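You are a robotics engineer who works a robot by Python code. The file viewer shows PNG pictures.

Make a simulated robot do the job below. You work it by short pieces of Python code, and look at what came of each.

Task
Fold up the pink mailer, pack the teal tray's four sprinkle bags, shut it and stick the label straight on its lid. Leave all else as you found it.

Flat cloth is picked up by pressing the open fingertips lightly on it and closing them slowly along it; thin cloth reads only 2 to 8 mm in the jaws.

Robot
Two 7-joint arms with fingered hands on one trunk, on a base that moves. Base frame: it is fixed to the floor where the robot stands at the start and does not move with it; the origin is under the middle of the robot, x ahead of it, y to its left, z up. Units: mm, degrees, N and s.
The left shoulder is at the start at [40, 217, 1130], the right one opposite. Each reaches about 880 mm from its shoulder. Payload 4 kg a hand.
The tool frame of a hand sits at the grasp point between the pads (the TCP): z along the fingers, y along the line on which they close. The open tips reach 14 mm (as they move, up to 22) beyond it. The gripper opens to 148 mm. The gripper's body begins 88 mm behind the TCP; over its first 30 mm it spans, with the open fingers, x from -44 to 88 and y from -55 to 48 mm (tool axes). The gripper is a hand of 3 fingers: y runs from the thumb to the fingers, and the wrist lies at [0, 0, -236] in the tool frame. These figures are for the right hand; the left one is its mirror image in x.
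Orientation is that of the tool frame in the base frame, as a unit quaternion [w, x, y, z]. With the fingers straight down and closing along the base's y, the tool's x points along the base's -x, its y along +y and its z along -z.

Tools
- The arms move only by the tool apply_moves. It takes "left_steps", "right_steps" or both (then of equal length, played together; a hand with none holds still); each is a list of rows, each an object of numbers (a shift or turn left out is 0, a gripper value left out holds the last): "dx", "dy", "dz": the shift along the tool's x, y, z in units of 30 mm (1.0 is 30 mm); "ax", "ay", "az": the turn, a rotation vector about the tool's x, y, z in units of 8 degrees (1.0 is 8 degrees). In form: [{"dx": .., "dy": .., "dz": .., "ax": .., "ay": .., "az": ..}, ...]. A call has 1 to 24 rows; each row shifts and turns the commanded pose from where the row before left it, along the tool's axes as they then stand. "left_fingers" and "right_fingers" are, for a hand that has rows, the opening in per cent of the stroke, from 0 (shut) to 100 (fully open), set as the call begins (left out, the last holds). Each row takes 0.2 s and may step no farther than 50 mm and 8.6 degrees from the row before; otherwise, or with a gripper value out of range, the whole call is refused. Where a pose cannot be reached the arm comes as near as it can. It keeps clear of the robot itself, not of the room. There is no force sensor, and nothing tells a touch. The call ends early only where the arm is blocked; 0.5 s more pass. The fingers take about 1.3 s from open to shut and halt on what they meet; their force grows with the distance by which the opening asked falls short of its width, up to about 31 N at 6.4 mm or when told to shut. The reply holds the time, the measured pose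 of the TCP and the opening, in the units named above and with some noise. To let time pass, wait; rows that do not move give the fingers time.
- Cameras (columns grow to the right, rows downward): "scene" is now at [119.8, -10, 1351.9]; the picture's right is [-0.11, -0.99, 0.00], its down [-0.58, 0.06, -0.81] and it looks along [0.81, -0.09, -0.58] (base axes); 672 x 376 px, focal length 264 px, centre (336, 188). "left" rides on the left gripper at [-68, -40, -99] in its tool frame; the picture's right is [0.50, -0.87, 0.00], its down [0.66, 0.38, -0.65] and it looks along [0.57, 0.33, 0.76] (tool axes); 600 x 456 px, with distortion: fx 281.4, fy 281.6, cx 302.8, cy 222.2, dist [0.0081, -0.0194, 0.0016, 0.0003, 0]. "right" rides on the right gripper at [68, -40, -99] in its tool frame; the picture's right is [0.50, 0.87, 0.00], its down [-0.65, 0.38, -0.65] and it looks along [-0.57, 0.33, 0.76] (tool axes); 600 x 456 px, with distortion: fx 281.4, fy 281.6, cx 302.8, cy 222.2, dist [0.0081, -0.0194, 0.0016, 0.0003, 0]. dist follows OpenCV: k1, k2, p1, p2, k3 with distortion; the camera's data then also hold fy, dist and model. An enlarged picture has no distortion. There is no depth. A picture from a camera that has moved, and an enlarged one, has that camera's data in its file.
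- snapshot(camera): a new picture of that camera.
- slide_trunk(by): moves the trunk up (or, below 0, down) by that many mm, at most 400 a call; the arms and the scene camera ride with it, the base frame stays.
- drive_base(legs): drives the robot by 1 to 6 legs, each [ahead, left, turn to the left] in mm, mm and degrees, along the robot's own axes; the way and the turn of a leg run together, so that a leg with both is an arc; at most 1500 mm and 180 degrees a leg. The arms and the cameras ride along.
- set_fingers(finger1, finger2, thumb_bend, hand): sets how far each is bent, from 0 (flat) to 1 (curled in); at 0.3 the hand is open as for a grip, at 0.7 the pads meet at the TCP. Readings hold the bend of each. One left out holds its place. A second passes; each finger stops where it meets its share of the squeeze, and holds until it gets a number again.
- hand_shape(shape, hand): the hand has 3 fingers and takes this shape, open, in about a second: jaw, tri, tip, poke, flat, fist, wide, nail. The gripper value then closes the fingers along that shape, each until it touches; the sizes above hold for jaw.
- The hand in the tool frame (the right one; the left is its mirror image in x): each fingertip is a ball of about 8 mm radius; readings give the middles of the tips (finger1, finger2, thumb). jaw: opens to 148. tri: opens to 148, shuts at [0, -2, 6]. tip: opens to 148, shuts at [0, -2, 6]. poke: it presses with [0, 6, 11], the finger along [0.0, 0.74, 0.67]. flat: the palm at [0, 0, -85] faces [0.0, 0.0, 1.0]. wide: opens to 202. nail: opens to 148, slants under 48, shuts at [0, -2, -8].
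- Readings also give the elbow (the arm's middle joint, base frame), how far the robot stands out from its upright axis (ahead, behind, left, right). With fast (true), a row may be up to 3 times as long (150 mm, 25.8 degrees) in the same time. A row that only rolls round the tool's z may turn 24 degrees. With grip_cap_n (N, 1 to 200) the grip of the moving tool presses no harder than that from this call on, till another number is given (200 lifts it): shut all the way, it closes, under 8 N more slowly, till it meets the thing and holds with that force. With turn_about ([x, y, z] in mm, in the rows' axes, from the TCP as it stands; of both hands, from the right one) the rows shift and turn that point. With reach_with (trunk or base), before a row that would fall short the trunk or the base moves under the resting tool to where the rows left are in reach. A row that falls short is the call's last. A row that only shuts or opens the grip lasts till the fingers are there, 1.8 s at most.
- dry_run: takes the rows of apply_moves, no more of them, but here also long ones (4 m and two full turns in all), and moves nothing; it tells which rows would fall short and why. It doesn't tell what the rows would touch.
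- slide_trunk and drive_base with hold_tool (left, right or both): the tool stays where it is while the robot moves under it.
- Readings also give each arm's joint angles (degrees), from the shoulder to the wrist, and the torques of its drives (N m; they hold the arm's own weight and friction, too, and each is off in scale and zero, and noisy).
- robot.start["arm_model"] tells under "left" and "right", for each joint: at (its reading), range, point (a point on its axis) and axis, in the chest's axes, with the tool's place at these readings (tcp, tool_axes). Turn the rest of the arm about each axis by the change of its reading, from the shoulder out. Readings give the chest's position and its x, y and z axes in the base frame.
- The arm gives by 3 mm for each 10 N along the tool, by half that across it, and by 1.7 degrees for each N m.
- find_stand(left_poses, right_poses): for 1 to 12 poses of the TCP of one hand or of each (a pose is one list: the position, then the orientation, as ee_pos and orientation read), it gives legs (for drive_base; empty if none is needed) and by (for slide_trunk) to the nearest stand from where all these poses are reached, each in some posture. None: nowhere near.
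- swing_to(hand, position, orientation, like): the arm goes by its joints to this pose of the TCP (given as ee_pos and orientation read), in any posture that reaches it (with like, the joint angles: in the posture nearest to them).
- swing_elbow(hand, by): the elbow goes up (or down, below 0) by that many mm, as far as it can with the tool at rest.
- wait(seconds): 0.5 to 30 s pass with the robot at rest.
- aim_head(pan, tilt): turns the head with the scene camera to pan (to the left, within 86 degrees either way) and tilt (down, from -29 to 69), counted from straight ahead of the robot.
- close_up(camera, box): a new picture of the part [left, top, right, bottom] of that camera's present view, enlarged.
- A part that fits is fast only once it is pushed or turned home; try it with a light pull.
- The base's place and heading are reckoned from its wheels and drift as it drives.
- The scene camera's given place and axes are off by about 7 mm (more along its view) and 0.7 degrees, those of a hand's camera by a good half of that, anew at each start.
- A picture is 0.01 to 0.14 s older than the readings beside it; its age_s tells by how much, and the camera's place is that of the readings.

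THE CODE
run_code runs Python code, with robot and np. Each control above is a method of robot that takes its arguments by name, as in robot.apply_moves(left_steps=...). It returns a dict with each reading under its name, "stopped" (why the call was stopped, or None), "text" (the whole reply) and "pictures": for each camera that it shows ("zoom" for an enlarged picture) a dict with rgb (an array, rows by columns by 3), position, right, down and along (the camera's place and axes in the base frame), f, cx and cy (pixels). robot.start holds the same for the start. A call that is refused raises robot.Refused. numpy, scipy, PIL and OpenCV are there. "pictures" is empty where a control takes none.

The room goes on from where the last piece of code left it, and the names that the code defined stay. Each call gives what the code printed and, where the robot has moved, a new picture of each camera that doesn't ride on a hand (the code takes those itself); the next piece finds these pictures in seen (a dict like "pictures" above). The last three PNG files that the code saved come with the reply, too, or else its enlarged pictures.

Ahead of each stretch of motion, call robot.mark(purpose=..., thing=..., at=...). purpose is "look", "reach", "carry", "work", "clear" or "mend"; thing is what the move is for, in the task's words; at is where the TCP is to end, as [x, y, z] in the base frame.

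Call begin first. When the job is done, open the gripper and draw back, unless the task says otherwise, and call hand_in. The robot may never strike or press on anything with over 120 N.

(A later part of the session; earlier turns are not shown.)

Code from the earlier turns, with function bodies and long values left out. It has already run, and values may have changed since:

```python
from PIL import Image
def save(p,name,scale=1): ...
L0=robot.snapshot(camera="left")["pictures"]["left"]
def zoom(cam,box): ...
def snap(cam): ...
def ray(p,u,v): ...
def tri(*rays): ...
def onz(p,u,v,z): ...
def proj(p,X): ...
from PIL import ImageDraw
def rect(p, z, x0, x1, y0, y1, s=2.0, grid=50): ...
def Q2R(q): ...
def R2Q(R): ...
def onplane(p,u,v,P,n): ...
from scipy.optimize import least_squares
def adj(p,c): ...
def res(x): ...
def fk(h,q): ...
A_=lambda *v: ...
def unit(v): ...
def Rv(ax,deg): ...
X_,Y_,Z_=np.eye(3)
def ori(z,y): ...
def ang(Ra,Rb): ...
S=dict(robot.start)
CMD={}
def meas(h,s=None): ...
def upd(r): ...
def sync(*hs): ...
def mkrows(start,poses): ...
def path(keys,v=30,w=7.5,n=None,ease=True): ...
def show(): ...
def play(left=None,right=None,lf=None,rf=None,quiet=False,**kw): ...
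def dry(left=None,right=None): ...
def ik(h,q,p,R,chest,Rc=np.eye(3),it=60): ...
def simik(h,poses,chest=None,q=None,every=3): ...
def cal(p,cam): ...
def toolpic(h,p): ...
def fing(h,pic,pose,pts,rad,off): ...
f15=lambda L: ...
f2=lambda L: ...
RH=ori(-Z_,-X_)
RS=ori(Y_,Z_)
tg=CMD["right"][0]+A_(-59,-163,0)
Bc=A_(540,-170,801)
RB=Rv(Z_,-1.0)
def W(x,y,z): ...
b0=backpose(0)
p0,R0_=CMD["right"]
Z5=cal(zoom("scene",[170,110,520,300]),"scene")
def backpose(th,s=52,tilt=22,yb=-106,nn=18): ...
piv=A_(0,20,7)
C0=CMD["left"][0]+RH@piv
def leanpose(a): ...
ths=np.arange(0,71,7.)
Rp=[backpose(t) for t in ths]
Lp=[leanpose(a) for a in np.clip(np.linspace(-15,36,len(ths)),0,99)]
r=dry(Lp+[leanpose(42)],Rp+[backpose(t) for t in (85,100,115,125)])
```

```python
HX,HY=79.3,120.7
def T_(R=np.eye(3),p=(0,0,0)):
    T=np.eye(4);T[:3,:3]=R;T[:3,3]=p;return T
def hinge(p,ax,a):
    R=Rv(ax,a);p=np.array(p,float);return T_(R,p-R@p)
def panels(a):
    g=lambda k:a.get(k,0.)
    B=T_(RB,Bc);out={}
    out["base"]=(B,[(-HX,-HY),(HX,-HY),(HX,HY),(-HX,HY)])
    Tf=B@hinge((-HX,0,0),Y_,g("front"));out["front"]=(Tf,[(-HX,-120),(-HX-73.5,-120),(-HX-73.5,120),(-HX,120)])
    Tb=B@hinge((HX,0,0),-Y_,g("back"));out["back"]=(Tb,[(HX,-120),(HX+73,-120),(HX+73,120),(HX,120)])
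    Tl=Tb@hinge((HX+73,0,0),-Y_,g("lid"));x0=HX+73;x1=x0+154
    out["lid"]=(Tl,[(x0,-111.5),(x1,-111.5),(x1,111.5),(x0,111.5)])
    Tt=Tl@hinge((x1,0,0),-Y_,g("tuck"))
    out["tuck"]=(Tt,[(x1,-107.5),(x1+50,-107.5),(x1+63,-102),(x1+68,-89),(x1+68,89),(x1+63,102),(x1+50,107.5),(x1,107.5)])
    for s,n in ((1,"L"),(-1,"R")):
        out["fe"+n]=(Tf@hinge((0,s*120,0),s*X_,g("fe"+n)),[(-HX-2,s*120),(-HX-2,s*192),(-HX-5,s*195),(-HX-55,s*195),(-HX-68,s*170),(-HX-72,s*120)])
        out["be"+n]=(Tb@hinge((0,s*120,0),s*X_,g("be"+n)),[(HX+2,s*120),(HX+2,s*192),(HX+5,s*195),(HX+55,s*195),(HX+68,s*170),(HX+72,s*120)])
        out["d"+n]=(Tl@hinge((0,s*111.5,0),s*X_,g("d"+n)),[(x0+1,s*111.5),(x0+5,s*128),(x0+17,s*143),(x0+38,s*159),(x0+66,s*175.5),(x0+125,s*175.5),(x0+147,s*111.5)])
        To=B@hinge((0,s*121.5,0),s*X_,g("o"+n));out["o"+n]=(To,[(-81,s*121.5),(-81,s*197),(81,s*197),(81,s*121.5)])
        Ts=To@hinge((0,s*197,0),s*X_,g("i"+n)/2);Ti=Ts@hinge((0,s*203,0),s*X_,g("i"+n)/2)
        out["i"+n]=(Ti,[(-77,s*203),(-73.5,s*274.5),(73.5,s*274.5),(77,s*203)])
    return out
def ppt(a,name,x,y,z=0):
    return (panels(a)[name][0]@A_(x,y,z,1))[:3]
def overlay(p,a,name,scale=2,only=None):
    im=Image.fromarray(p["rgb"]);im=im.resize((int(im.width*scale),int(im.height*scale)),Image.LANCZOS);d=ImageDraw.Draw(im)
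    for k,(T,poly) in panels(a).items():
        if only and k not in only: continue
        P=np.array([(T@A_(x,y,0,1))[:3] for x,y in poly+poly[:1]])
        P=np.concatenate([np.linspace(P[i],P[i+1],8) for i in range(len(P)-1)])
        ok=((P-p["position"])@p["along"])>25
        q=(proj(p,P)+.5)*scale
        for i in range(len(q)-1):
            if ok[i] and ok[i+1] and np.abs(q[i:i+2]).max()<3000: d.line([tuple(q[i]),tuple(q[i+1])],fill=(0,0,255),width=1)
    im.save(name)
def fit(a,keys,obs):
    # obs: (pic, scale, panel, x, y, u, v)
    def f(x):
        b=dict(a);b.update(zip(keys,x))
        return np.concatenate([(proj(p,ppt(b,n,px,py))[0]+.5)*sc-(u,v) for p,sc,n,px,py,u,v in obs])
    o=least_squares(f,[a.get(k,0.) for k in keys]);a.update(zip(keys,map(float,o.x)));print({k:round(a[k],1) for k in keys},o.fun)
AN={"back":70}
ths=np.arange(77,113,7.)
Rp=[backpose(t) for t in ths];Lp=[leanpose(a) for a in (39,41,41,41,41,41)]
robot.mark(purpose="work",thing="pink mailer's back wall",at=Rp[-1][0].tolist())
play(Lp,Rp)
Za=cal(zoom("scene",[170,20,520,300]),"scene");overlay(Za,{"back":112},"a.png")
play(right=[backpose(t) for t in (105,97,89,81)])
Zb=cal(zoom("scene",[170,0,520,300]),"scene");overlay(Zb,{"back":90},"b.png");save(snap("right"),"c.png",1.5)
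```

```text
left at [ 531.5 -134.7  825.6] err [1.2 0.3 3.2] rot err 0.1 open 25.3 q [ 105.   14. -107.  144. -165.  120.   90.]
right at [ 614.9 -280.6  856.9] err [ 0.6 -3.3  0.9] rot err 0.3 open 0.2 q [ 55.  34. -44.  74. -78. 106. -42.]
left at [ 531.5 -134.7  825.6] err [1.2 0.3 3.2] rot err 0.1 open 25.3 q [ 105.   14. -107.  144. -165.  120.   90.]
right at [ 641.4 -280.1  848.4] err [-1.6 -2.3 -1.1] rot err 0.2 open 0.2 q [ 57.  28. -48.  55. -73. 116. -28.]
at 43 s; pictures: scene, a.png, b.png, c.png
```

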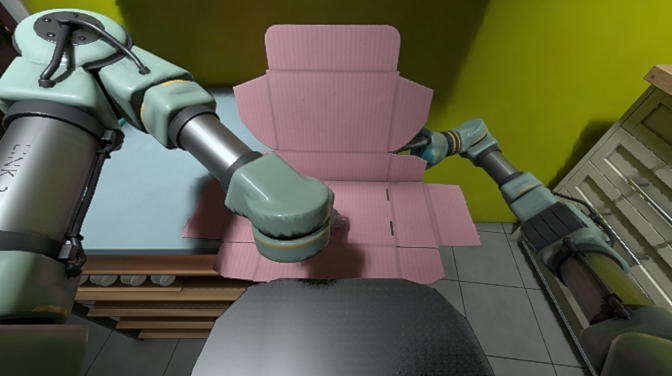

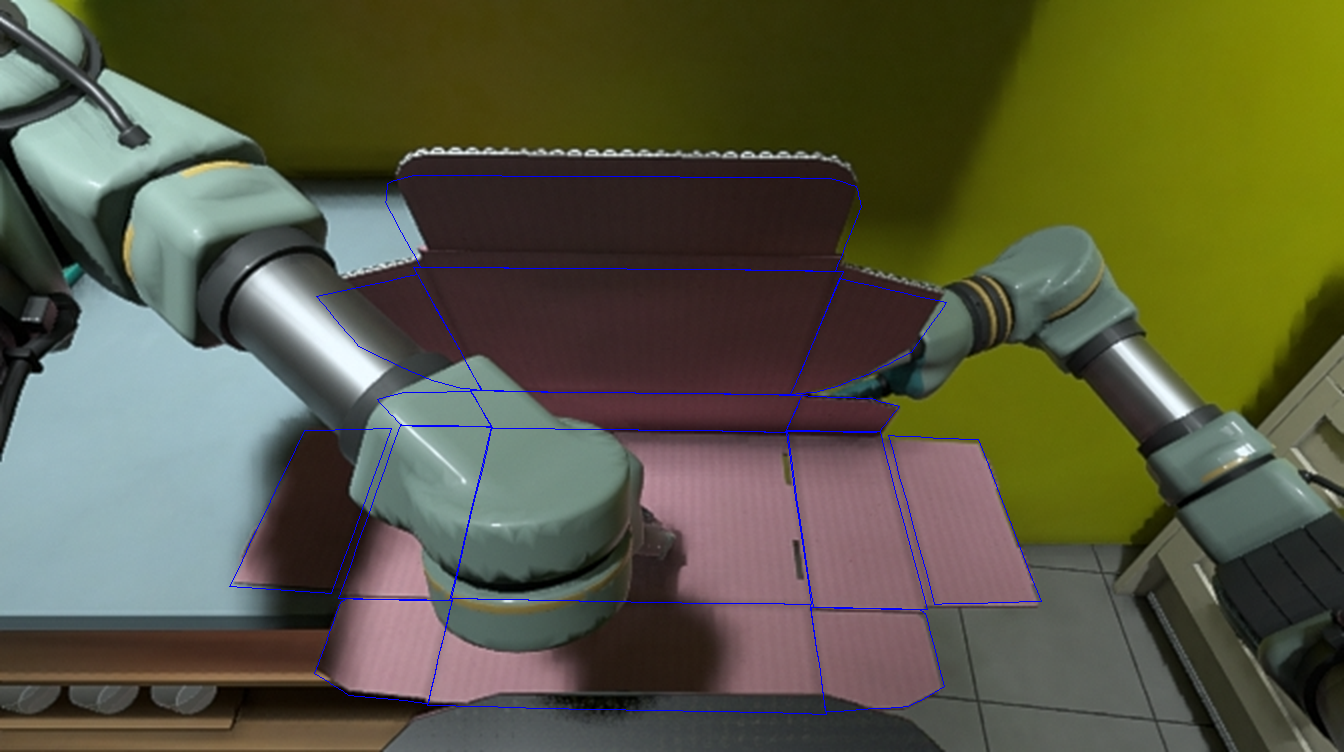

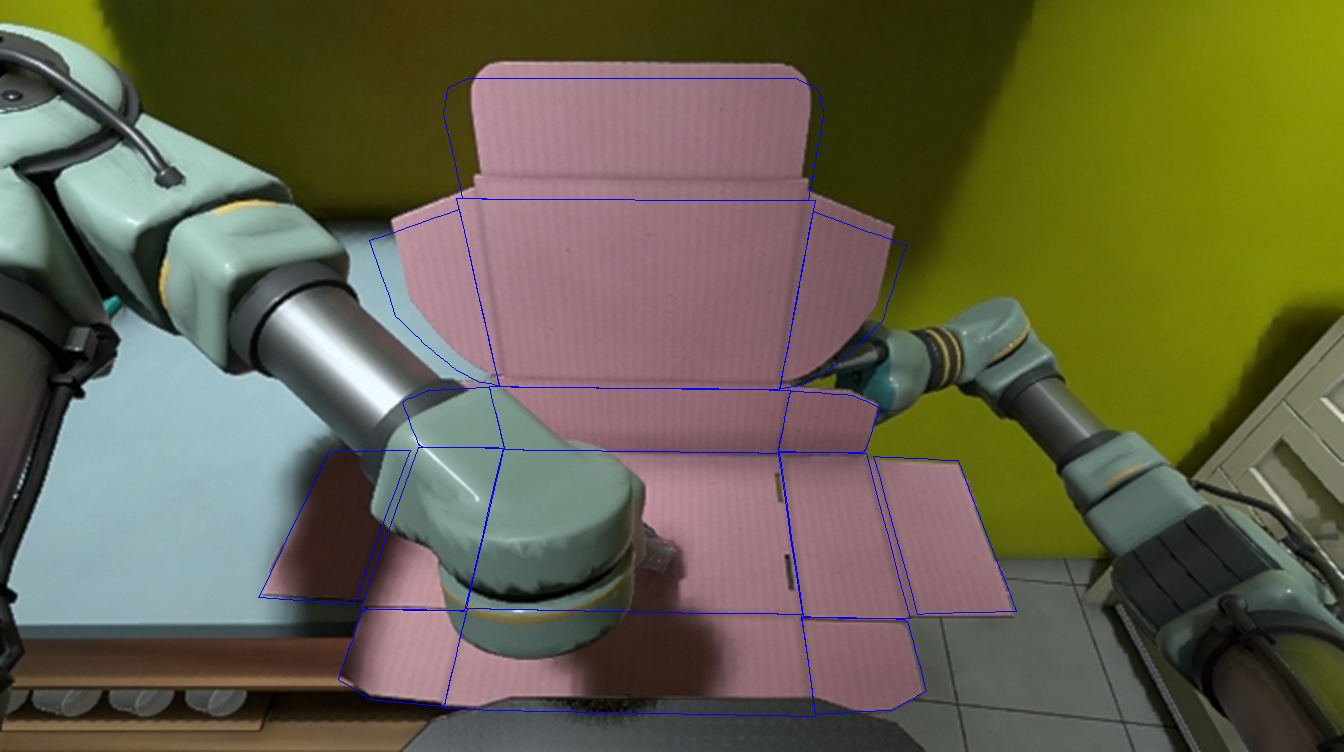

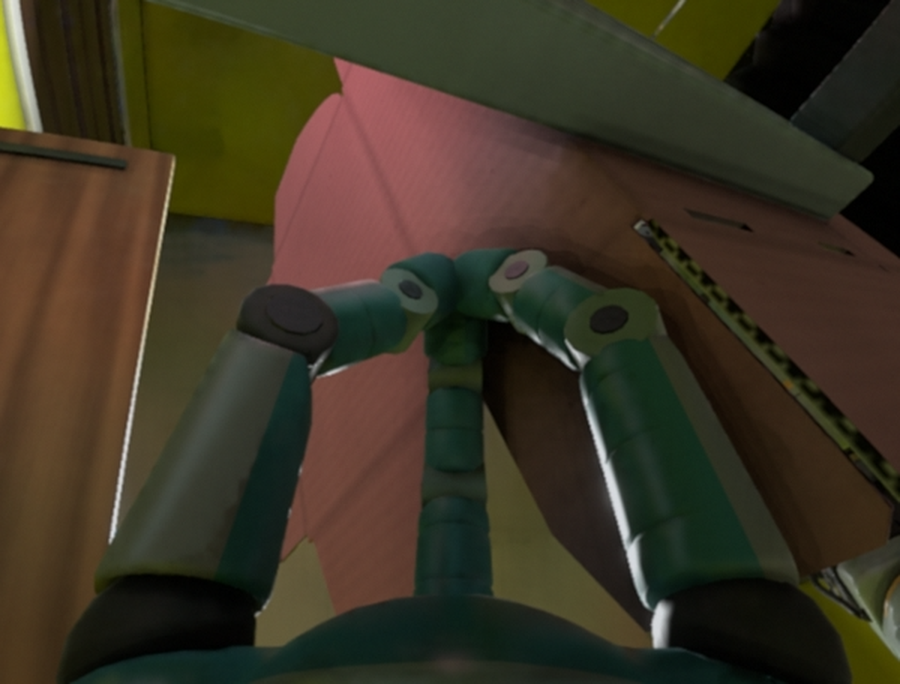

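```python
A1={"back":110};fit(A1,["back"],[(Za,2,"lid",HX+227,111.5,421,252),(Za,2,"lid",HX+227,-111.5,841,257)])
A1={"back":80};fit(A1,["back"],[(Zb,2,"lid",HX+227,111.5,475,178),(Zb,2,"lid",HX+227,-111.5,807,180)])
play(right=[backpose(t) for t in (73,65,57)])
Zb=cal(zoom("scene",[170,0,520,300]),"scene");overlay(Zb,{"back":70},"b.png");save(snap("right"),"c.png",1.5)
```

```text
{'back': 109.6} [-5.5  0.1  0.7 -1.1]
{'back': 80.2} [-4.7 -1.6 -1.1 -1.8]
left at [ 531.5 -134.7  825.5] err [1.2 0.3 3.1] rot err 0.1 open 25.2 q [ 106.   14. -107.  144. -163.  119.   91.]
right at [ 660.7 -279.3  834.7] err [ 0.2 -1.2 -0.1] rot err 0.2 open 0.2 q [ 56.  24. -48.  45. -69. 120. -14.]
at 44 s; pictures: scene, b.png, c.png
```

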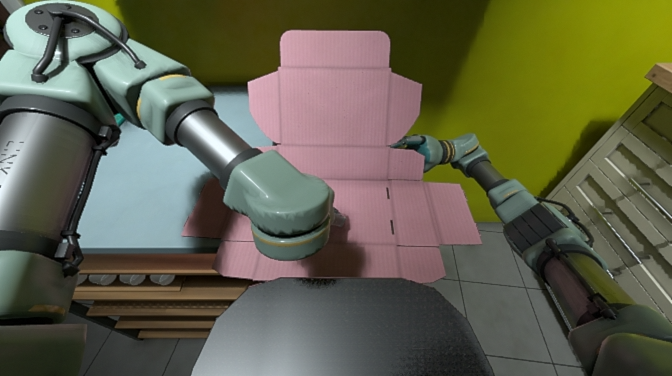

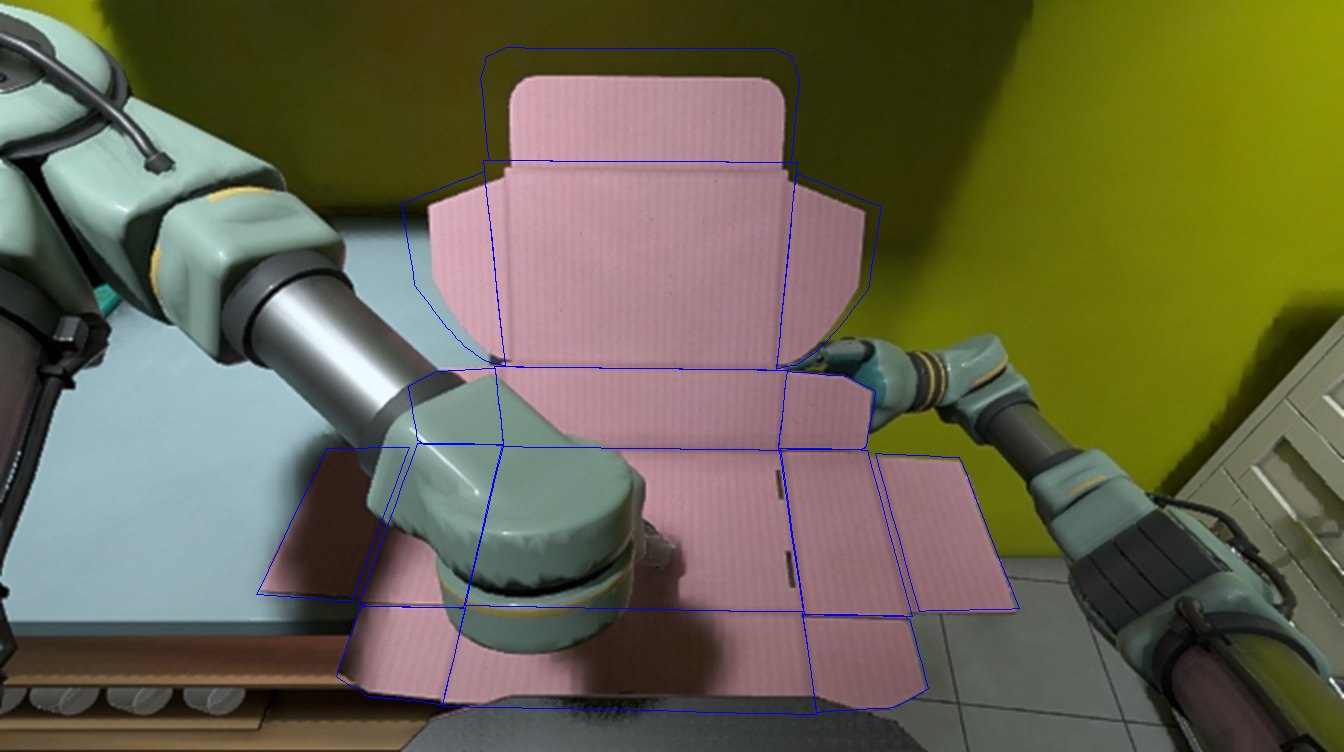

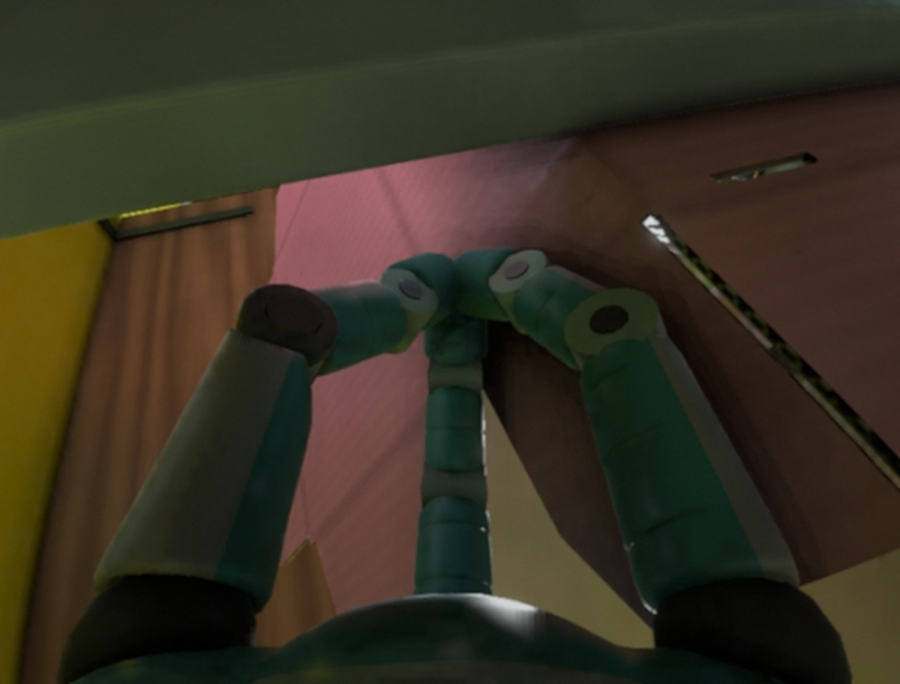

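```python
A1={"back":55,"lid":0};fit(A1,["back","lid"],[(Zb,2,"lid",HX+227,111.5,505,167),(Zb,2,"lid",HX+227,-111.5,787,169),(Zb,2,"lid",HX+73,-111.5,778,366)])
play(right=[backpose(t) for t in (49,41,33,25)])
Zb=cal(zoom("scene",[170,0,520,300]),"scene");overlay(Zb,{"back":25},"b.png");save(snap("right"),"c.png",1.5)
```

```text
{'back': 63.3, 'lid': -11.2} [-3.1  0.6 -3.1  0.1 -2.8  1.2]
left at [ 531.5 -134.7  825.5] err [1.2 0.3 3.1] rot err 0.1 open 25.2 q [ 106.   14. -107.  144. -163.  119.   91.]
right at [ 672.9 -277.9  807.9] err [1.  0.4 1.2] rot err 0.4 open 0.2 q [ 49.  23. -45.  45. -59. 111.  17.]
at 46 s; pictures: scene, b.png, c.png
```

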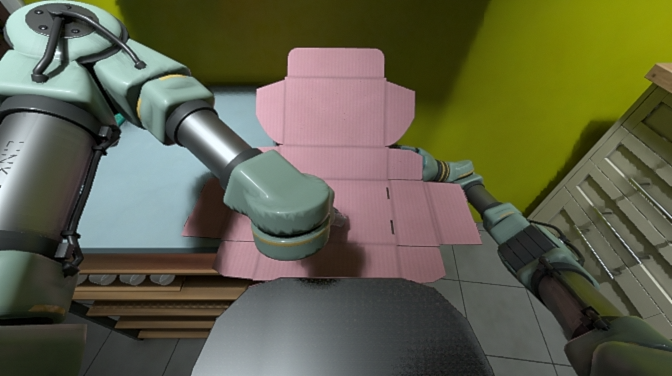

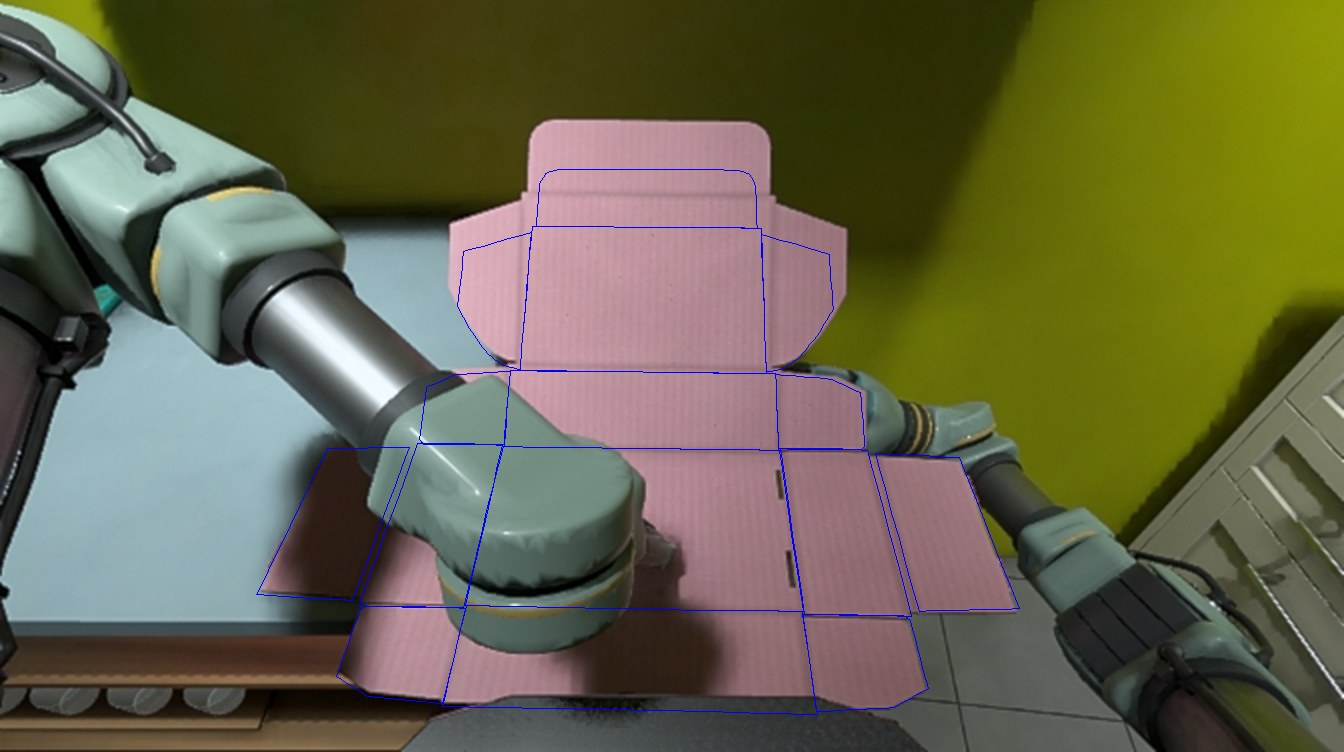

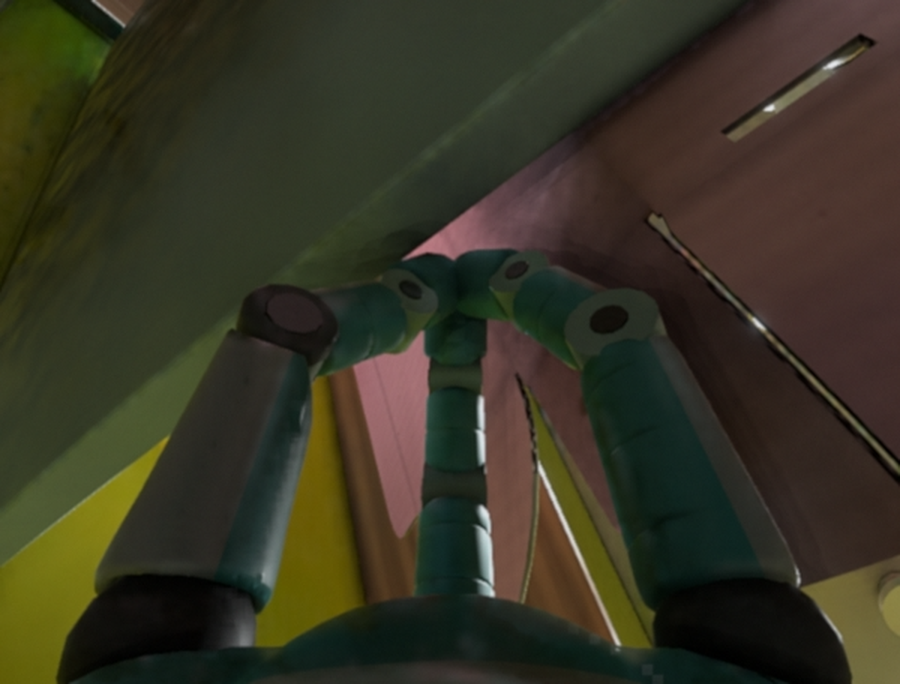

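```python
Zc=cal(zoom("scene",[250,40,450,200]),"scene");Rs=snap("right");Ls=snap("left")
A1={"back":38,"lid":-2}
overlay(Zc,A1,"a.png");overlay(Rs,A1,"b.png",2);overlay(Ls,A1,"c.png",2)
```

```text
at 46 s; pictures: a.png, b.png, c.png
```

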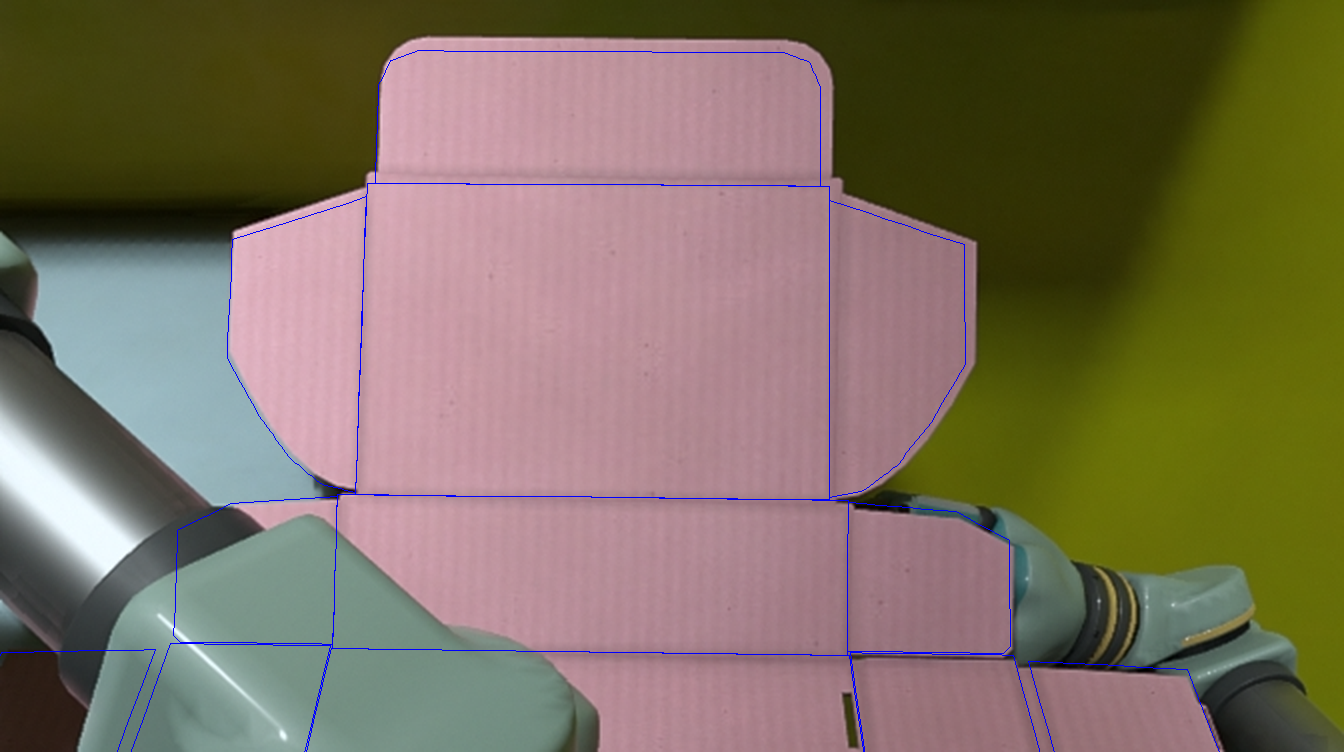

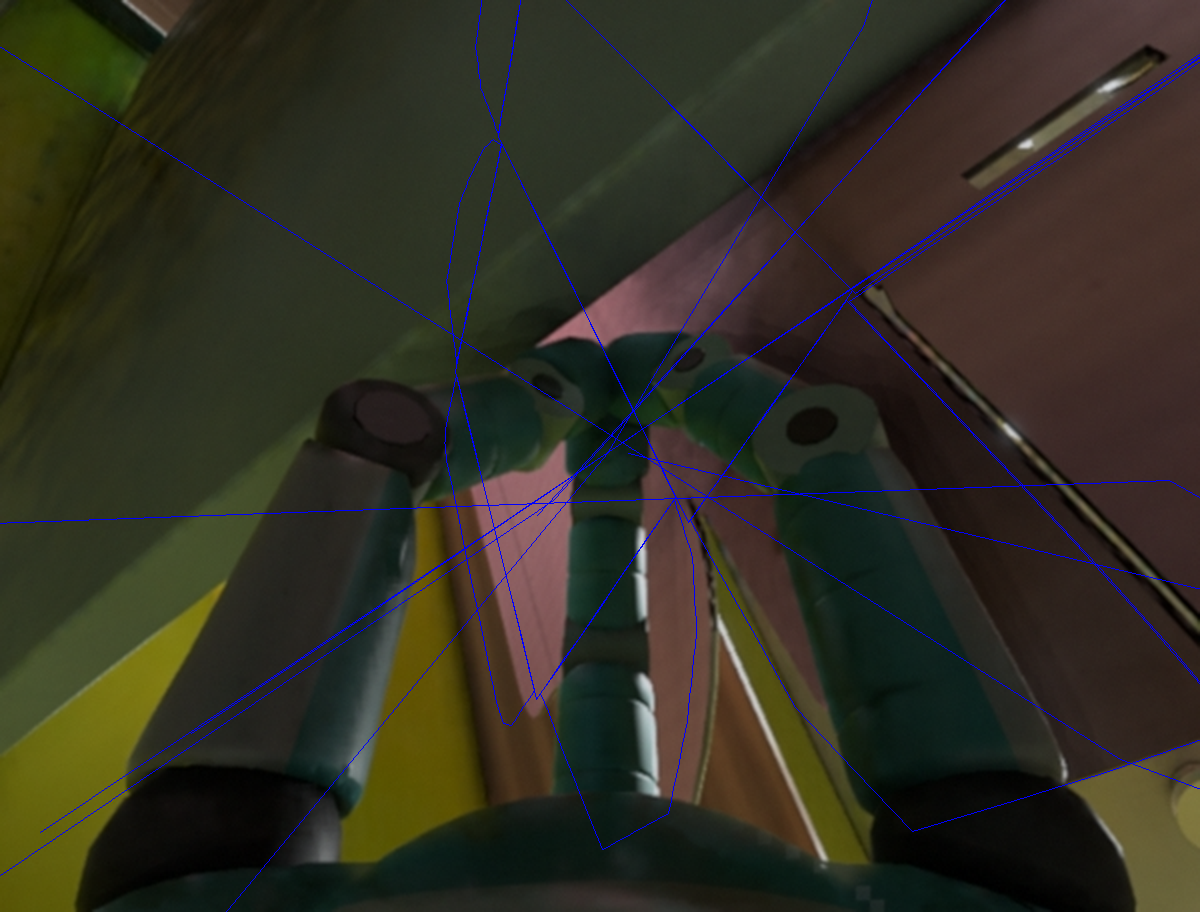

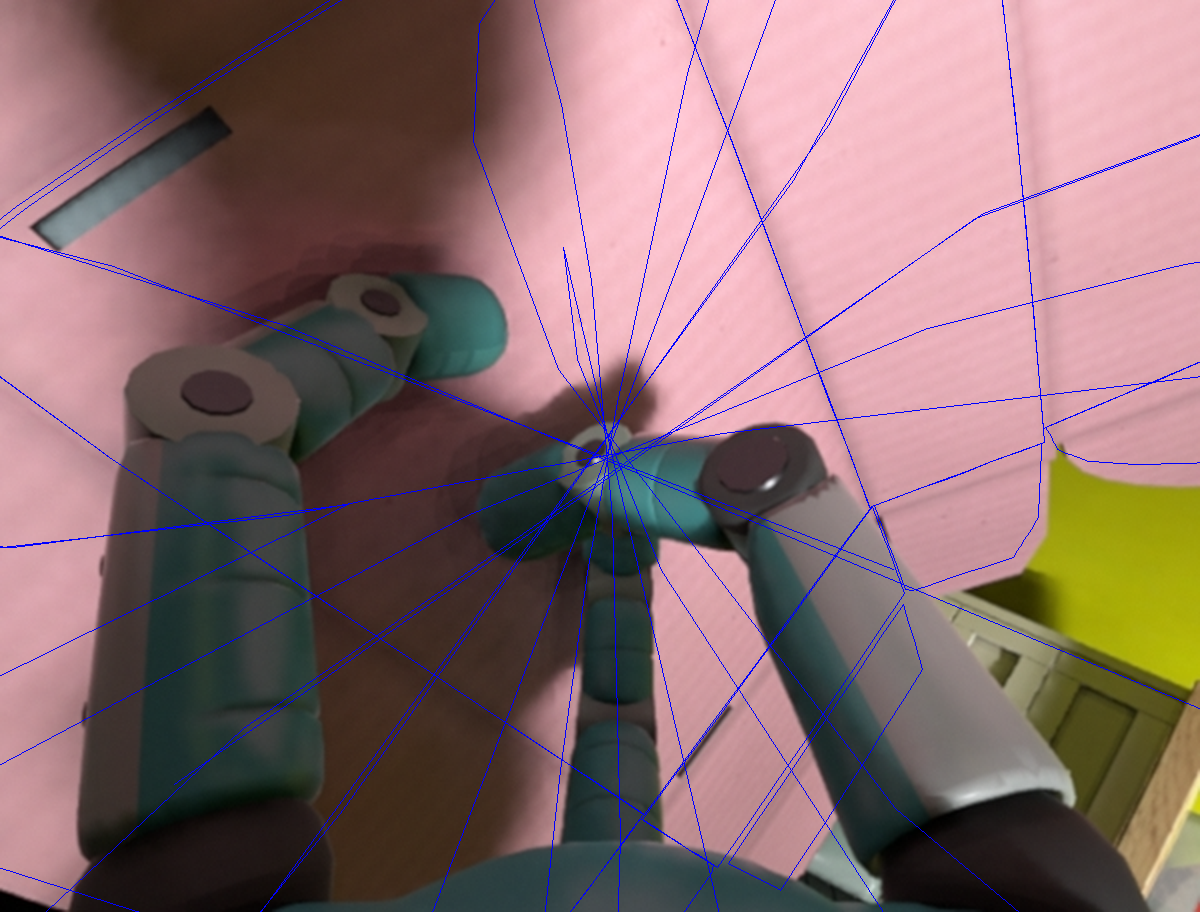

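```python
def minrot(R,z):
    z=unit(z);ax=np.cross(R[:,2],z);s=np.linalg.norm(ax)
    if s<1e-9: return R
    return Rv(ax,np.degrees(np.arctan2(s,R[:,2]@z)))@R
def frontpose(th,s=52,yb=-88,nn=17):
    t=np.radians(th);u=A_(-np.cos(t),0,np.sin(t));n=A_(np.sin(t),0,np.cos(t))
    tl=np.radians(np.interp(th,[0,90,175],[22,35,55]))
    z=np.cos(tl)*Y_+np.sin(tl)*n
    return W(*(A_(-HX,yb,0)+s*u-nn*n)),RB@minrot(RS,z)
f0=frontpose(0)
Rp=path([CMD["right"],(A_(655,-290,765),backpose(8)[1]),(A_(560,-296,760),f0[1]),(A_(440,-292,762),f0[1]),(f0[0]+A_(0,-3,-8),f0[1])],v=35)
hold=(W(34,35,0)*[1,1,0]+[0,0,811],RH)
lp=leanpose(41)
Lp=path([lp,(lp[0]+A_(3,0,18),leanpose(36)[1]),(hold[0]+A_(-3,0,20),RH),hold],n=len(Rp))
print(len(Rp))
Fp=[frontpose(t) for t in range(0,176,7)]
r=dry(Lp,Rp+Fp)
simik("right",Rp+Fp);
```

```text
11
right hand would fall short: row 9, 10, 11, 12, 13, 14, 15, 16, 17, 18, 19, 20, 21, 22, 23, 24 (row 9: the arm would meet the robot's body; short by 9.0 mm and 4.0 degrees; another posture of the arm reaches the last pose; with reach_with the robot looks for a place from which the rows are in reach)
left fingertips at the last pose, as now bent (base frame): [[562.0, -105.0, 806.0], [563.0, -167.0, 804.0], [556.0, -135.0, 831.0]]
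right fingertips at the last pose, as now bent (base frame): [[505.0, -252.0, 821.0], [514.0, -253.0, 821.0], [509.0, -259.0, 817.0]]
0 [ 671. -281.  794.] [ 49.  21. -47.  40. -60. 114.  16.] e 0 0 elbow [ 435. -520.  799.] wrist [ 699. -500.  712.]
3 [ 623. -294.  762.] [ 35.  29. -42.  61. -51.  97.  39.] e 0 0 elbow [ 364. -566.  753.] wrist [ 626. -512.  674.]
6 [ 509. -295.  760.] [ 15.  39. -36.  91. -43.  79.  48.] e 0 0 elbow [ 256. -626.  733.] wrist [ 505. -514.  672.]
9 [ 418. -274.  770.] [  1.  44. -34. 110. -41.  67.  48.] e 0 0 elbow [ 188. -648.  735.] wrist [ 414. -493.  681.]
12 [ 406. -256.  790.] [ -2.  43. -34. 117. -39.  58.  52.] e 0 0 elbow [ 174. -645.  732.] wrist [ 391. -472.  699.]
15 [ 405. -256.  810.] [ -9.  43. -29. 126. -35.  44.  54.] e 0 0 elbow [ 139. -646.  732.] wrist [ 353. -467.  719.]
18 [ 412. -256.  829.] [-13.  45. -27. 136. -33.  25.  60.] e 0 0 elbow [ 122. -655.  741.] wrist [ 322. -460.  754.]
21 [ 425. -256.  844.] [ -8.  52. -35. 144. -30.  -2.  70.] e 17 2 elbow [ 151. -685.  771.] wrist [ 309. -456.  793.]
22 [ 431. -256.  848.] [ -2.  56. -40. 144. -26. -11.  71.] e 45 5 elbow [ 171. -698.  787.] wrist [ 315. -459.  799.]
23 [ 437. -256.  851.] [  3.  59. -45. 144. -18. -20.  69.] e 71 7 elbow [ 191. -708.  804.] wrist [ 324. -463.  807.]
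24 [ 443. -256.  853.] [  9.  61. -48. 144.  -8. -27.  65.] e 94 10 elbow [ 207. -715.  818.] wrist [ 335. -467.  817.]
25 [ 450. -256.  855.] [ 14.  62. -50. 144.   2. -36.  62.] e 117 13 elbow [ 222. -719.  829.] wrist [ 347. -469.  830.]
26 [ 456. -257.  856.] [ 20.  63. -51. 144.  13. -44.  60.] e 135 15 elbow [ 239. -721.  840.] wrist [ 362. -471.  848.]
27 [ 463. -257.  856.] [ 28.  63. -53. 144.  24. -51.  59.] e 143 16 elbow [ 260. -721.  852.] wrist [ 378. -469.  870.]
28 [ 470. -257.  855.] [ 37.  62. -57. 144.  35. -59.  59.] e 141 16 elbow [ 286. -718.  866.] wrist [ 394. -462.  895.]
29 [ 476. -257.  853.] [ 47.  61. -61. 144.  46. -64.  59.] e 127 15 elbow [ 315. -713.  884.] wrist [ 407. -452.  923.]
30 [ 482. -257.  851.] [ 57.  59. -66. 144.  55. -67.  58.] e 104 13 elbow [ 342. -706.  906.] wrist [ 417. -440.  949.]
31 [ 488. -257.  847.] [ 66.  57. -70. 144.  65. -69.  55.] e 76 10 elbow [ 365. -698.  928.] wrist [ 422. -428.  971.]
32 [ 494. -257.  844.] [ 72.  55. -74. 144.  74. -69.  50.] e 45 6 elbow [ 381. -690.  947.] wrist [ 425. -417.  989.]
33 [ 498. -257.  839.] [ 76.  53. -76. 144.  82. -69.  43.] e 13 2 elbow [ 393. -683.  961.] wrist [ 425. -408. 1001.]
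36 [ 509. -257.  822.] [ 84.  48. -81. 130. 110. -71.  16.] e 0 0 elbow [ 420. -661.  986.] wrist [ 490. -392. 1015.]
at 46 s; pictures: scene
```

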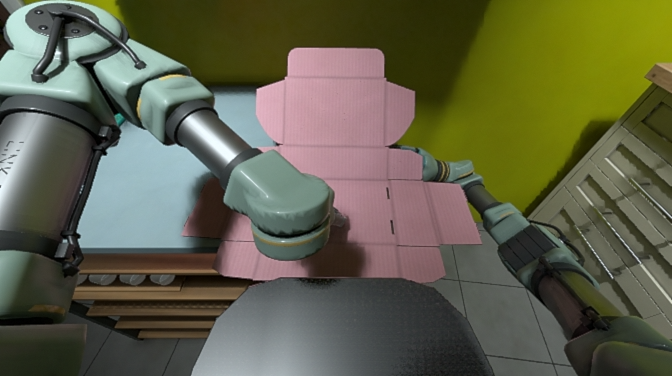

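```python
for u,v in [(565,105),(590,200),(625,285),(680,370),(715,420),(515,150),(560,260)]:
    o_,d_=ray(L0,u/1.5,v/1.5)
    t=-(o_[:2]-[4,0])@d_[:2]/(d_[:2]@d_[:2]);X=o_+t*d_;print((u,v),X,np.linalg.norm(X[:2]-[4,0]).round(0), onz(L0,u/1.5,v/1.5,200))
print(S["stands out"],S["robot x, y, heading"],S["chest position"],S["trunk travel left (down, up)"])
poses=[list(map(float,p))+R2Q(R) for p,R in [frontpose(t) for t in (0,30,60,90,120,150,175)]]
r=robot.find_stand(right_poses=poses,left_poses=[list(map(float,hold[0]))+R2Q(hold[1])]);print(r["text"])
```

```text
(565, 105) [ -14.8   60.3 -436.1] 63.0 [180.2 121.3 200. ]
(590, 200) [-15.5 140.8 212.4] 142.0 [-22.2 139.9 200. ]
(625, 285) [-11.5 160.6 521.7] 161.0 [-278.8  134.7  200. ]
(680, 370) [-13.6 151.4 710.5] 152.0 [-660.2   76.4  200. ]
(715, 420) [-14.8 145.2 788.2] 146.0 [-963.7   22.6  200. ]
(515, 150) [  30.2  249.1 -163.6] 250.0 [153.  236.2 200. ]
(560, 260) [ 22.  237.4 430.4] 238.0 [-130.3  249.   200. ]
[648.0, 276.0, 356.0, 416.0] [120.8, -186.1, 0.4] [121.2, -190.4, 1008.9] [-180.0, 326.0]
legs: [[-75.0, -150.0, 0.0]]
by: 0.0
at 46 s; pictures: scene
```

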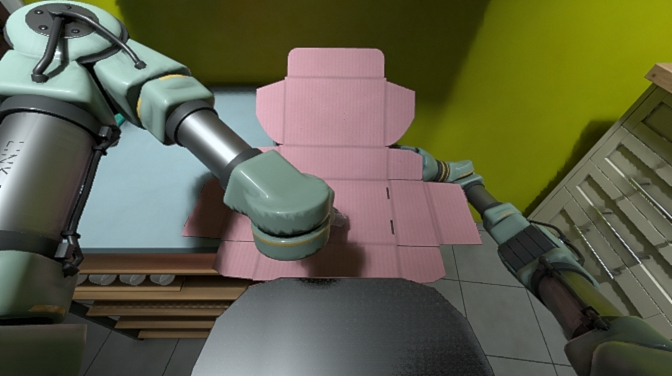

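```python
def frontpose(th,s=52,yb=-80,nn=17):
    t=np.radians(th);u=A_(-np.cos(t),0,np.sin(t));n=A_(np.sin(t),0,np.cos(t))
    tl=np.radians(np.interp(th,[0,90,175],[22,28,55]))
    z=np.cos(tl)*Y_+np.sin(tl)*n
    return W(*(A_(-HX,yb,0)+s*u-nn*n)),RB@minrot(RS,z)
f0=frontpose(0)
ch=A_(36,-190,1009)
Fp=[frontpose(t) for t in range(0,176,7)]
q=simik("right",path([(A_(480,-296,760),f0[1]),(f0[0]+A_(0,-3,-8),f0[1])])+Fp,ch,q=[30,33,-40,70,-48,90,42],every=2)
simik("left",[hold],ch,q=[84,21,-74,110,-138,132,40])
```

```text
0 [ 468. -288.  763.] [ 22.  36. -39.  83. -44.  82.  48.] e 0 0 elbow [ 210. -606.  735.] wrist [ 464. -507.  674.]
2 [ 419. -258.  773.] [ 15.  37. -38.  96. -43.  70.  52.] e 0 0 elbow [ 175. -613.  726.] wrist [ 416. -477.  685.]
4 [ 407. -248.  784.] [ 14.  38. -38. 101. -42.  66.  55.] e 0 0 elbow [ 169. -615.  725.] wrist [ 403. -466.  696.]
6 [ 405. -248.  797.] [ 10.  39. -35. 107. -39.  56.  58.] e 0 0 elbow [ 148. -621.  722.] wrist [ 379. -464.  708.]
8 [ 405. -248.  810.] [  7.  40. -33. 114. -38.  46.  62.] e 0 0 elbow [ 132. -629.  724.] wrist [ 357. -462.  726.]
10 [ 409. -248.  823.] [  6.  42. -33. 121. -37.  33.  68.] e 0 0 elbow [ 126. -640.  732.] wrist [ 339. -461.  750.]
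12 [ 416. -248.  835.] [  8.  46. -36. 127. -37.  20.  76.] e 0 0 elbow [ 134. -659.  751.] wrist [ 328. -459.  777.]
14 [ 426. -248.  844.] [ 17.  53. -45. 132. -36.   5.  85.] e 0 0 elbow [ 161. -684.  787.] wrist [ 323. -457.  808.]
16 [ 437. -248.  851.] [ 34.  59. -62. 136. -31.  -8.  91.] e 0 0 elbow [ 201. -706.  842.] wrist [ 325. -455.  839.]
18 [ 450. -248.  855.] [ 54.  61. -81. 139. -17. -21.  89.] e 0 0 elbow [ 238. -713.  897.] wrist [ 328. -449.  872.]
20 [ 463. -249.  856.] [ 73.  60. -95. 141.   3. -31.  83.] e 0 0 elbow [ 270. -708.  946.] wrist [ 334. -440.  906.]
22 [ 476. -249.  853.] [  89.   57. -106.  140.   21.  -35.   75.] e 0 0 elbow [ 296. -696.  999.] wrist [ 352. -429.  941.]
24 [ 488. -249.  847.] [ 105.   51. -118.  135.   39.  -31.   63.] e 0 0 elbow [ 317. -674. 1061.] wrist [ 380. -417.  973.]
26 [ 499. -249.  839.] [ 120.   41. -134.  127.   60.  -18.   43.] e 0 0 elbow [ 332. -630. 1139.] wrist [ 419. -405.  997.]
28 [ 507. -249.  828.] [ 123.   34. -138.  117.  126.  -19.  -23.] e 0 0 elbow [ 346. -592. 1166.] wrist [ 465. -391. 1012.]
29 [ 510. -249.  822.] [ 119.   34. -132.  111.  137.  -32.  -30.] e 0 0 elbow [ 357. -592. 1146.] wrist [ 490. -384. 1015.]
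0 [ 575. -136.  811.] [  87.   16.  -78.   81. -139.  125.   21.] e 0 0 elbow [430.  99. 998.] wrist [ 575. -136. 1047.]
at 46 s; pictures: none, as the robot has not moved
```

```python
_r=[-21,5,15,38,82,109]
_J2=np.array([(29,-36),(40,-38),(47,-39),(60,-44),(68,-45),(76,-53)],float)
_J3=np.array([(-3,-24),(20,-7),(29,-8),(50,-9),(81,-11),(99,-26)],float)
_T=np.array([(-21,-23),(6,6.5),(16,7),(39,7.5),(83,6.5),(109,-11)],float)
def handsph(h,rs):
    sg=1 if h=="right" else -1;out=[]
    for nm,dv,r_ in zip(("f1","f2","th"),(A_(.866*sg,.5,0),A_(-.866*sg,.5,0),A_(0,-1,0)),rs):
        I=lambda M:np.array([np.interp(r_,_r,M[:,0]),np.interp(r_,_r,M[:,1])])
        J=[A_(34,-93),I(_J2),I(_J3),I(_T)]
        for (a_,b_,rad,n,l) in ((0,1,10.5,6,"p"),(1,2,8.5,5,"m"),(2,3,10,3,"d")):
            for t in np.arange(1,n+1)/n:
                q=J[a_]*(1-t)+J[b_]*t;rr=rad;ll=l
                if t==1 and l=="p": rr=11.5;ll="K"
                if t==1 and l=="d": ll="T"
                out.append((nm+ll,dv*q[0]+A_(0,0,q[1]),rr))
    for k in range(6):
        a_=np.radians(30+60*k)
        for z in (-103,-122): out.append(("palm",A_(29*np.cos(a_),29*np.sin(a_),z),19))
    for z,rr in ((-140,42),(-170,38),(-200,42),(-236,55)): out.append(("wrist",A_(0,0,z),rr))
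    out+= [("cam",A_(73*sg,-43,-105),19),("cam",A_(52*sg,-30,-110),9)]
    return [o[0] for o in out],np.array([o[1] for o in out]),np.array([o[2] for o in out])
def polydist(P,poly):
    poly=np.array(poly,float);a=poly;b=np.roll(poly,-1,0);e=b-a
    w=P[:,None,:]-a[None];t=np.clip((w*e).sum(-1)/(e*e).sum(-1),0,1)
    d=np.linalg.norm(w-t[...,None]*e,axis=-1).min(1)
    cr=e[None,:,0]*w[...,1]-e[None,:,1]*w[...,0]
    ins=(cr>=0).all(1)|(cr<=0).all(1)
    return np.where(ins,0,d)
TAB=(451,1040,-257,638,799)
def clear(h,pose,rs,an,other=None,thr=12):
    nm,C,rad=handsph(h,rs);Pw=C@pose[1].T+pose[0];out={}
    for k,(T,poly) in panels(an).items():
        Q=(Pw-T[:3,3])@T[:3,:3]
        d=np.hypot(polydist(Q[:,:2],poly),Q[:,2]+1)-rad-1
        i=d.argmin();out[k]=(d[i],nm[i])
    dx=np.maximum(np.maximum(TAB[0]-Pw[:,0],Pw[:,0]-TAB[1]),0);dy=np.maximum(np.maximum(TAB[2]-Pw[:,1],Pw[:,1]-TAB[3]),0);dz=np.maximum(np.maximum(Pw[:,2]-TAB[4],TAB[4]-20-Pw[:,2]),0)
    d=np.sqrt(dx**2+dy**2+dz**2)-rad;i=d.argmin();out["table"]=(d[i],nm[i])
    if other:
        n2,C2,r2=handsph(other[0],other[2]);P2=C2@other[1][1].T+other[1][0]
        D=np.linalg.norm(Pw[:,None]-P2[None],axis=-1)-rad[:,None]-r2[None];i,j=np.unravel_index(D.argmin(),D.shape);out["hand"]=(D[i,j],nm[i]+"/"+n2[j])
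    return " ".join("%s:%.0f(%s)"%(k,v[0],v[1]) for k,v in out.items() if v[0]<thr or k=="hand" and v[0]<40)
SH=(5,5,5)
Kt=A_(-.866*40,20,-38)
def frontpose(th,s=52,yb=-95):
    t=np.radians(th);u=A_(-np.cos(t),0,np.sin(t));n=A_(np.sin(t),0,np.cos(t))
    z=unit(Y_+A_(np.tan(np.radians(4))*np.sin(t),0,np.tan(np.radians(12 if th<90 else 22))*np.cos(t)))
    roll=15+th*135/175
    R=RB@ori(z,Rv(Y_,roll-60)@Z_)
    K=W(*(A_(-HX,yb,0)+s*u-13.5*n))
    return K-R@Kt,R
for th in range(0,176,25):
    print(th,frontpose(th)[0],clear("right",frontpose(th),SH,{"front":th,"back":38},("left",hold,(38,38,-21))),"|",clear("left",hold,(38,38,-21),{"front":th,"back":38}))
f0=frontpose(0);Fp=[frontpose(t) for t in range(0,176,7)]
q=simik("right",path([(A_(480,-296,740),f0[1]),(f0[0]+A_(0,-3,-8),f0[1])])+Fp,ch,q=[30,33,-40,70,-48,90,0],every=3)
```

```text
0 [ 397.9 -217.3  757.5] front:0(f2K) feR:8(f2p) | base:-8(f1T) table:-6(f1T)
25 [ 386.  -218.1  785.3] front:-0(f2K) feR:8(f2p) | base:-8(f1T) table:-6(f1T)
50 [ 386.1 -219.8  813.7] front:0(f2K) feR:7(f2p) | base:-8(f1T) table:-6(f1T)
75 [ 397.7 -221.4  838. ] front:-0(f2K) feR:6(f2p) | base:-8(f1T) table:-6(f1T)
100 [ 418.2 -222.2  853.3] front:0(f2K) feR:6(f2p) | base:-8(f1T) table:-6(f1T)
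125 [ 443.8 -220.9  857.2] front:-0(f2K) feR:8(f2p) | base:-8(f1T) table:-6(f1T)
150 [ 469.6 -218.2  851. ] front:0(f2K) feR:10(f2p) | base:-8(f1T) front:12(f1m) table:-6(f1T)
175 [ 490.7 -215.9  836.9] base:6(f2K) front:0(f2K) feR:11(f2p) table:10(f2K) hand:32(f1d/f2K) | base:-8(f1T) front:6(f1d) table:-6(f1T)
0 [ 470. -287.  741.] [ 24.  39. -41.  85. -49.  76.   9.] e 0 0 elbow [ 213. -622.  749.] wrist [ 466. -517.  692.]
3 [ 408. -230.  748.] [ 16.  39. -42. 102. -49.  60.  16.] e 0 0 elbow [ 178. -621.  732.] wrist [ 404. -460.  699.]
6 [ 393. -217.  765.] [ 16.  40. -43. 108. -48.  53.  25.] e 0 0 elbow [ 174. -627.  735.] wrist [ 387. -448.  716.]
9 [ 385. -218.  789.] [ 18.  45. -46. 115. -44.  44.  45.] e 0 0 elbow [ 177. -648.  755.] wrist [ 374. -450.  745.]
12 [ 386. -220.  813.] [ 24.  50. -52. 120. -40.  36.  66.] e 0 0 elbow [ 193. -669.  785.] wrist [ 370. -453.  780.]
15 [ 395. -221.  834.] [ 34.  54. -60. 124. -36.  28.  88.] e 0 0 elbow [ 218. -686.  824.] wrist [ 375. -455.  817.]
18 [ 410. -222.  850.] [ 48.  57. -70. 125. -32.  24. 108.] e 0 0 elbow [ 246. -696.  868.] wrist [ 390. -457.  851.]
21 [ 430. -222.  856.] [ 69.  57. -89. 124. -30.  20. 131.] e 0 0 elbow [ 281. -698.  933.] wrist [ 411. -454.  892.]
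24 [ 452. -220.  856.] [  86.   54. -104.  121.  -25.   20.  147.] e 0 0 elbow [ 309. -685.  988.] wrist [ 437. -447.  919.]
27 [ 473. -218.  849.] [  96.   49. -114.  116.  -16.   23.  157.] e 0 0 elbow [ 330. -666. 1024.] wrist [ 463. -439.  930.]
30 [ 491. -216.  837.] [  99.   45. -120.  110.   -7.   27.  162.] e 0 0 elbow [ 346. -647. 1041.] wrist [ 486. -434.  925.]
at 46 s; pictures: none, as the robot has not moved
```

```python
def touch(h,p,R,n,rs,an,panel,gap=0):
    nm,C,rad=handsph(h,rs);T,poly=panels(an)[panel]
    p=p-60*n
    for _ in range(80):
        Q=(C@R.T+p-T[:3,3])@T[:3,:3]
        d=(np.hypot(polydist(Q[:,:2],poly),Q[:,2]+1)-rad-1).min()-gap
        if abs(d)<.05: break
        p=p+n*min(d,15)
    return p,R
def frontpose(th,s=50,yb=-95):
    t=np.radians(th);u=A_(-np.cos(t),0,np.sin(t));n=A_(np.sin(t),0,np.cos(t))
    z=unit(Y_+A_(np.tan(np.radians(3))*np.sin(t),0,np.tan(np.radians(12 if th<90 else 32))*np.cos(t)))
    roll=np.interp(th,[0,110,175],[20,100,122])
    R=RB@ori(z,Rv(Y_,roll-60)@Z_)
    K=W(*(A_(-HX,yb,0)+s*u-13.5*n))
    return touch("right",K-R@Kt,R,RB@n,SH,{"front":th},"front")
for th in range(0,176,25):
    print(th,frontpose(th)[0],clear("right",frontpose(th),SH,{"front":th,"back":38},("left",hold,(38,38,-21))))
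f0=frontpose(0)
Rp=path([CMD["right"],(A_(662,-290,768),backpose(8)[1]),(A_(560,-305,742),f0[1])],v=32)
for p in Rp: print(clear("right",p,SH,{"back":38},thr=15))
hov=(hold[0]+A_(0,0,18),RH)
Lp=path([lp,(lp[0]+A_(3,0,16),leanpose(37)[1]),hov],n=len(Rp))
robot.mark(purpose="reach",thing="pink mailer's front wall",at=f0[0].tolist())
play(Lp,Rp)
r=upd(robot.drive_base(legs=[[-85,0,0]],hold_tool="left"));print(S["robot x, y, heading"]);show()
Z5=cal(zoom("scene",[200,90,470,260]),"scene");overlay(Z5,{"back":38.5},"a.png")
```

```text
0 [ 396.6 -217.5  758.5] front:0(f2K) feR:8(f2p)
25 [ 385.2 -218.5  786.1] front:-0(f2K) feR:8(f2p)
50 [ 385.7 -220.4  813.8] front:0(f2K) feR:7(f2p)
75 [ 397.2 -222.1  837.3] front:0(f2K) feR:6(f2p)
100 [ 417.2 -222.9  850.4] front:-0(f2K) feR:6(f2p)
125 [ 440.7 -222.1  847.5] front:0(f2K) feR:9(f2p)
150 [ 461.7 -220.8  835.3] front:-0(f2K)
175 [ 475.9 -219.2  821.8] base:4(f2T) front:0(f2d) table:6(f2T)
back:15(f1m) beR:9(f1K) oR:9(f1K) table:6(thT)
table:11(thT)






left at [ 575.8 -135.2  828. ] err [ 1.2  0.4 -1. ] rot err 0.6 open 27.2 q [ 102.   22.  -95.  104. -113.  105.   49.]
right at [ 558.3 -307.8  745.4] err [-1.7 -2.8  3.4] rot err 0.3 open 0.2 q [ 21.  39. -33.  84. -55.  82.  15.]
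[33.9, -190.8, 0.0]
left at [ 576.  -134.4  828. ] err [ 1.4  1.2 -1. ] rot err 0.5 open 26.9 q [ 102.   16.  -99.   82. -111.  104.   32.]
right at [ 474.7 -309.4  743.5] err [-85.3  -4.4   1.5] rot err 0.2 open 0.2 q [ 21.  39. -33.  84. -55.  82.  15.]
at 51 s; pictures: scene, a.png
```

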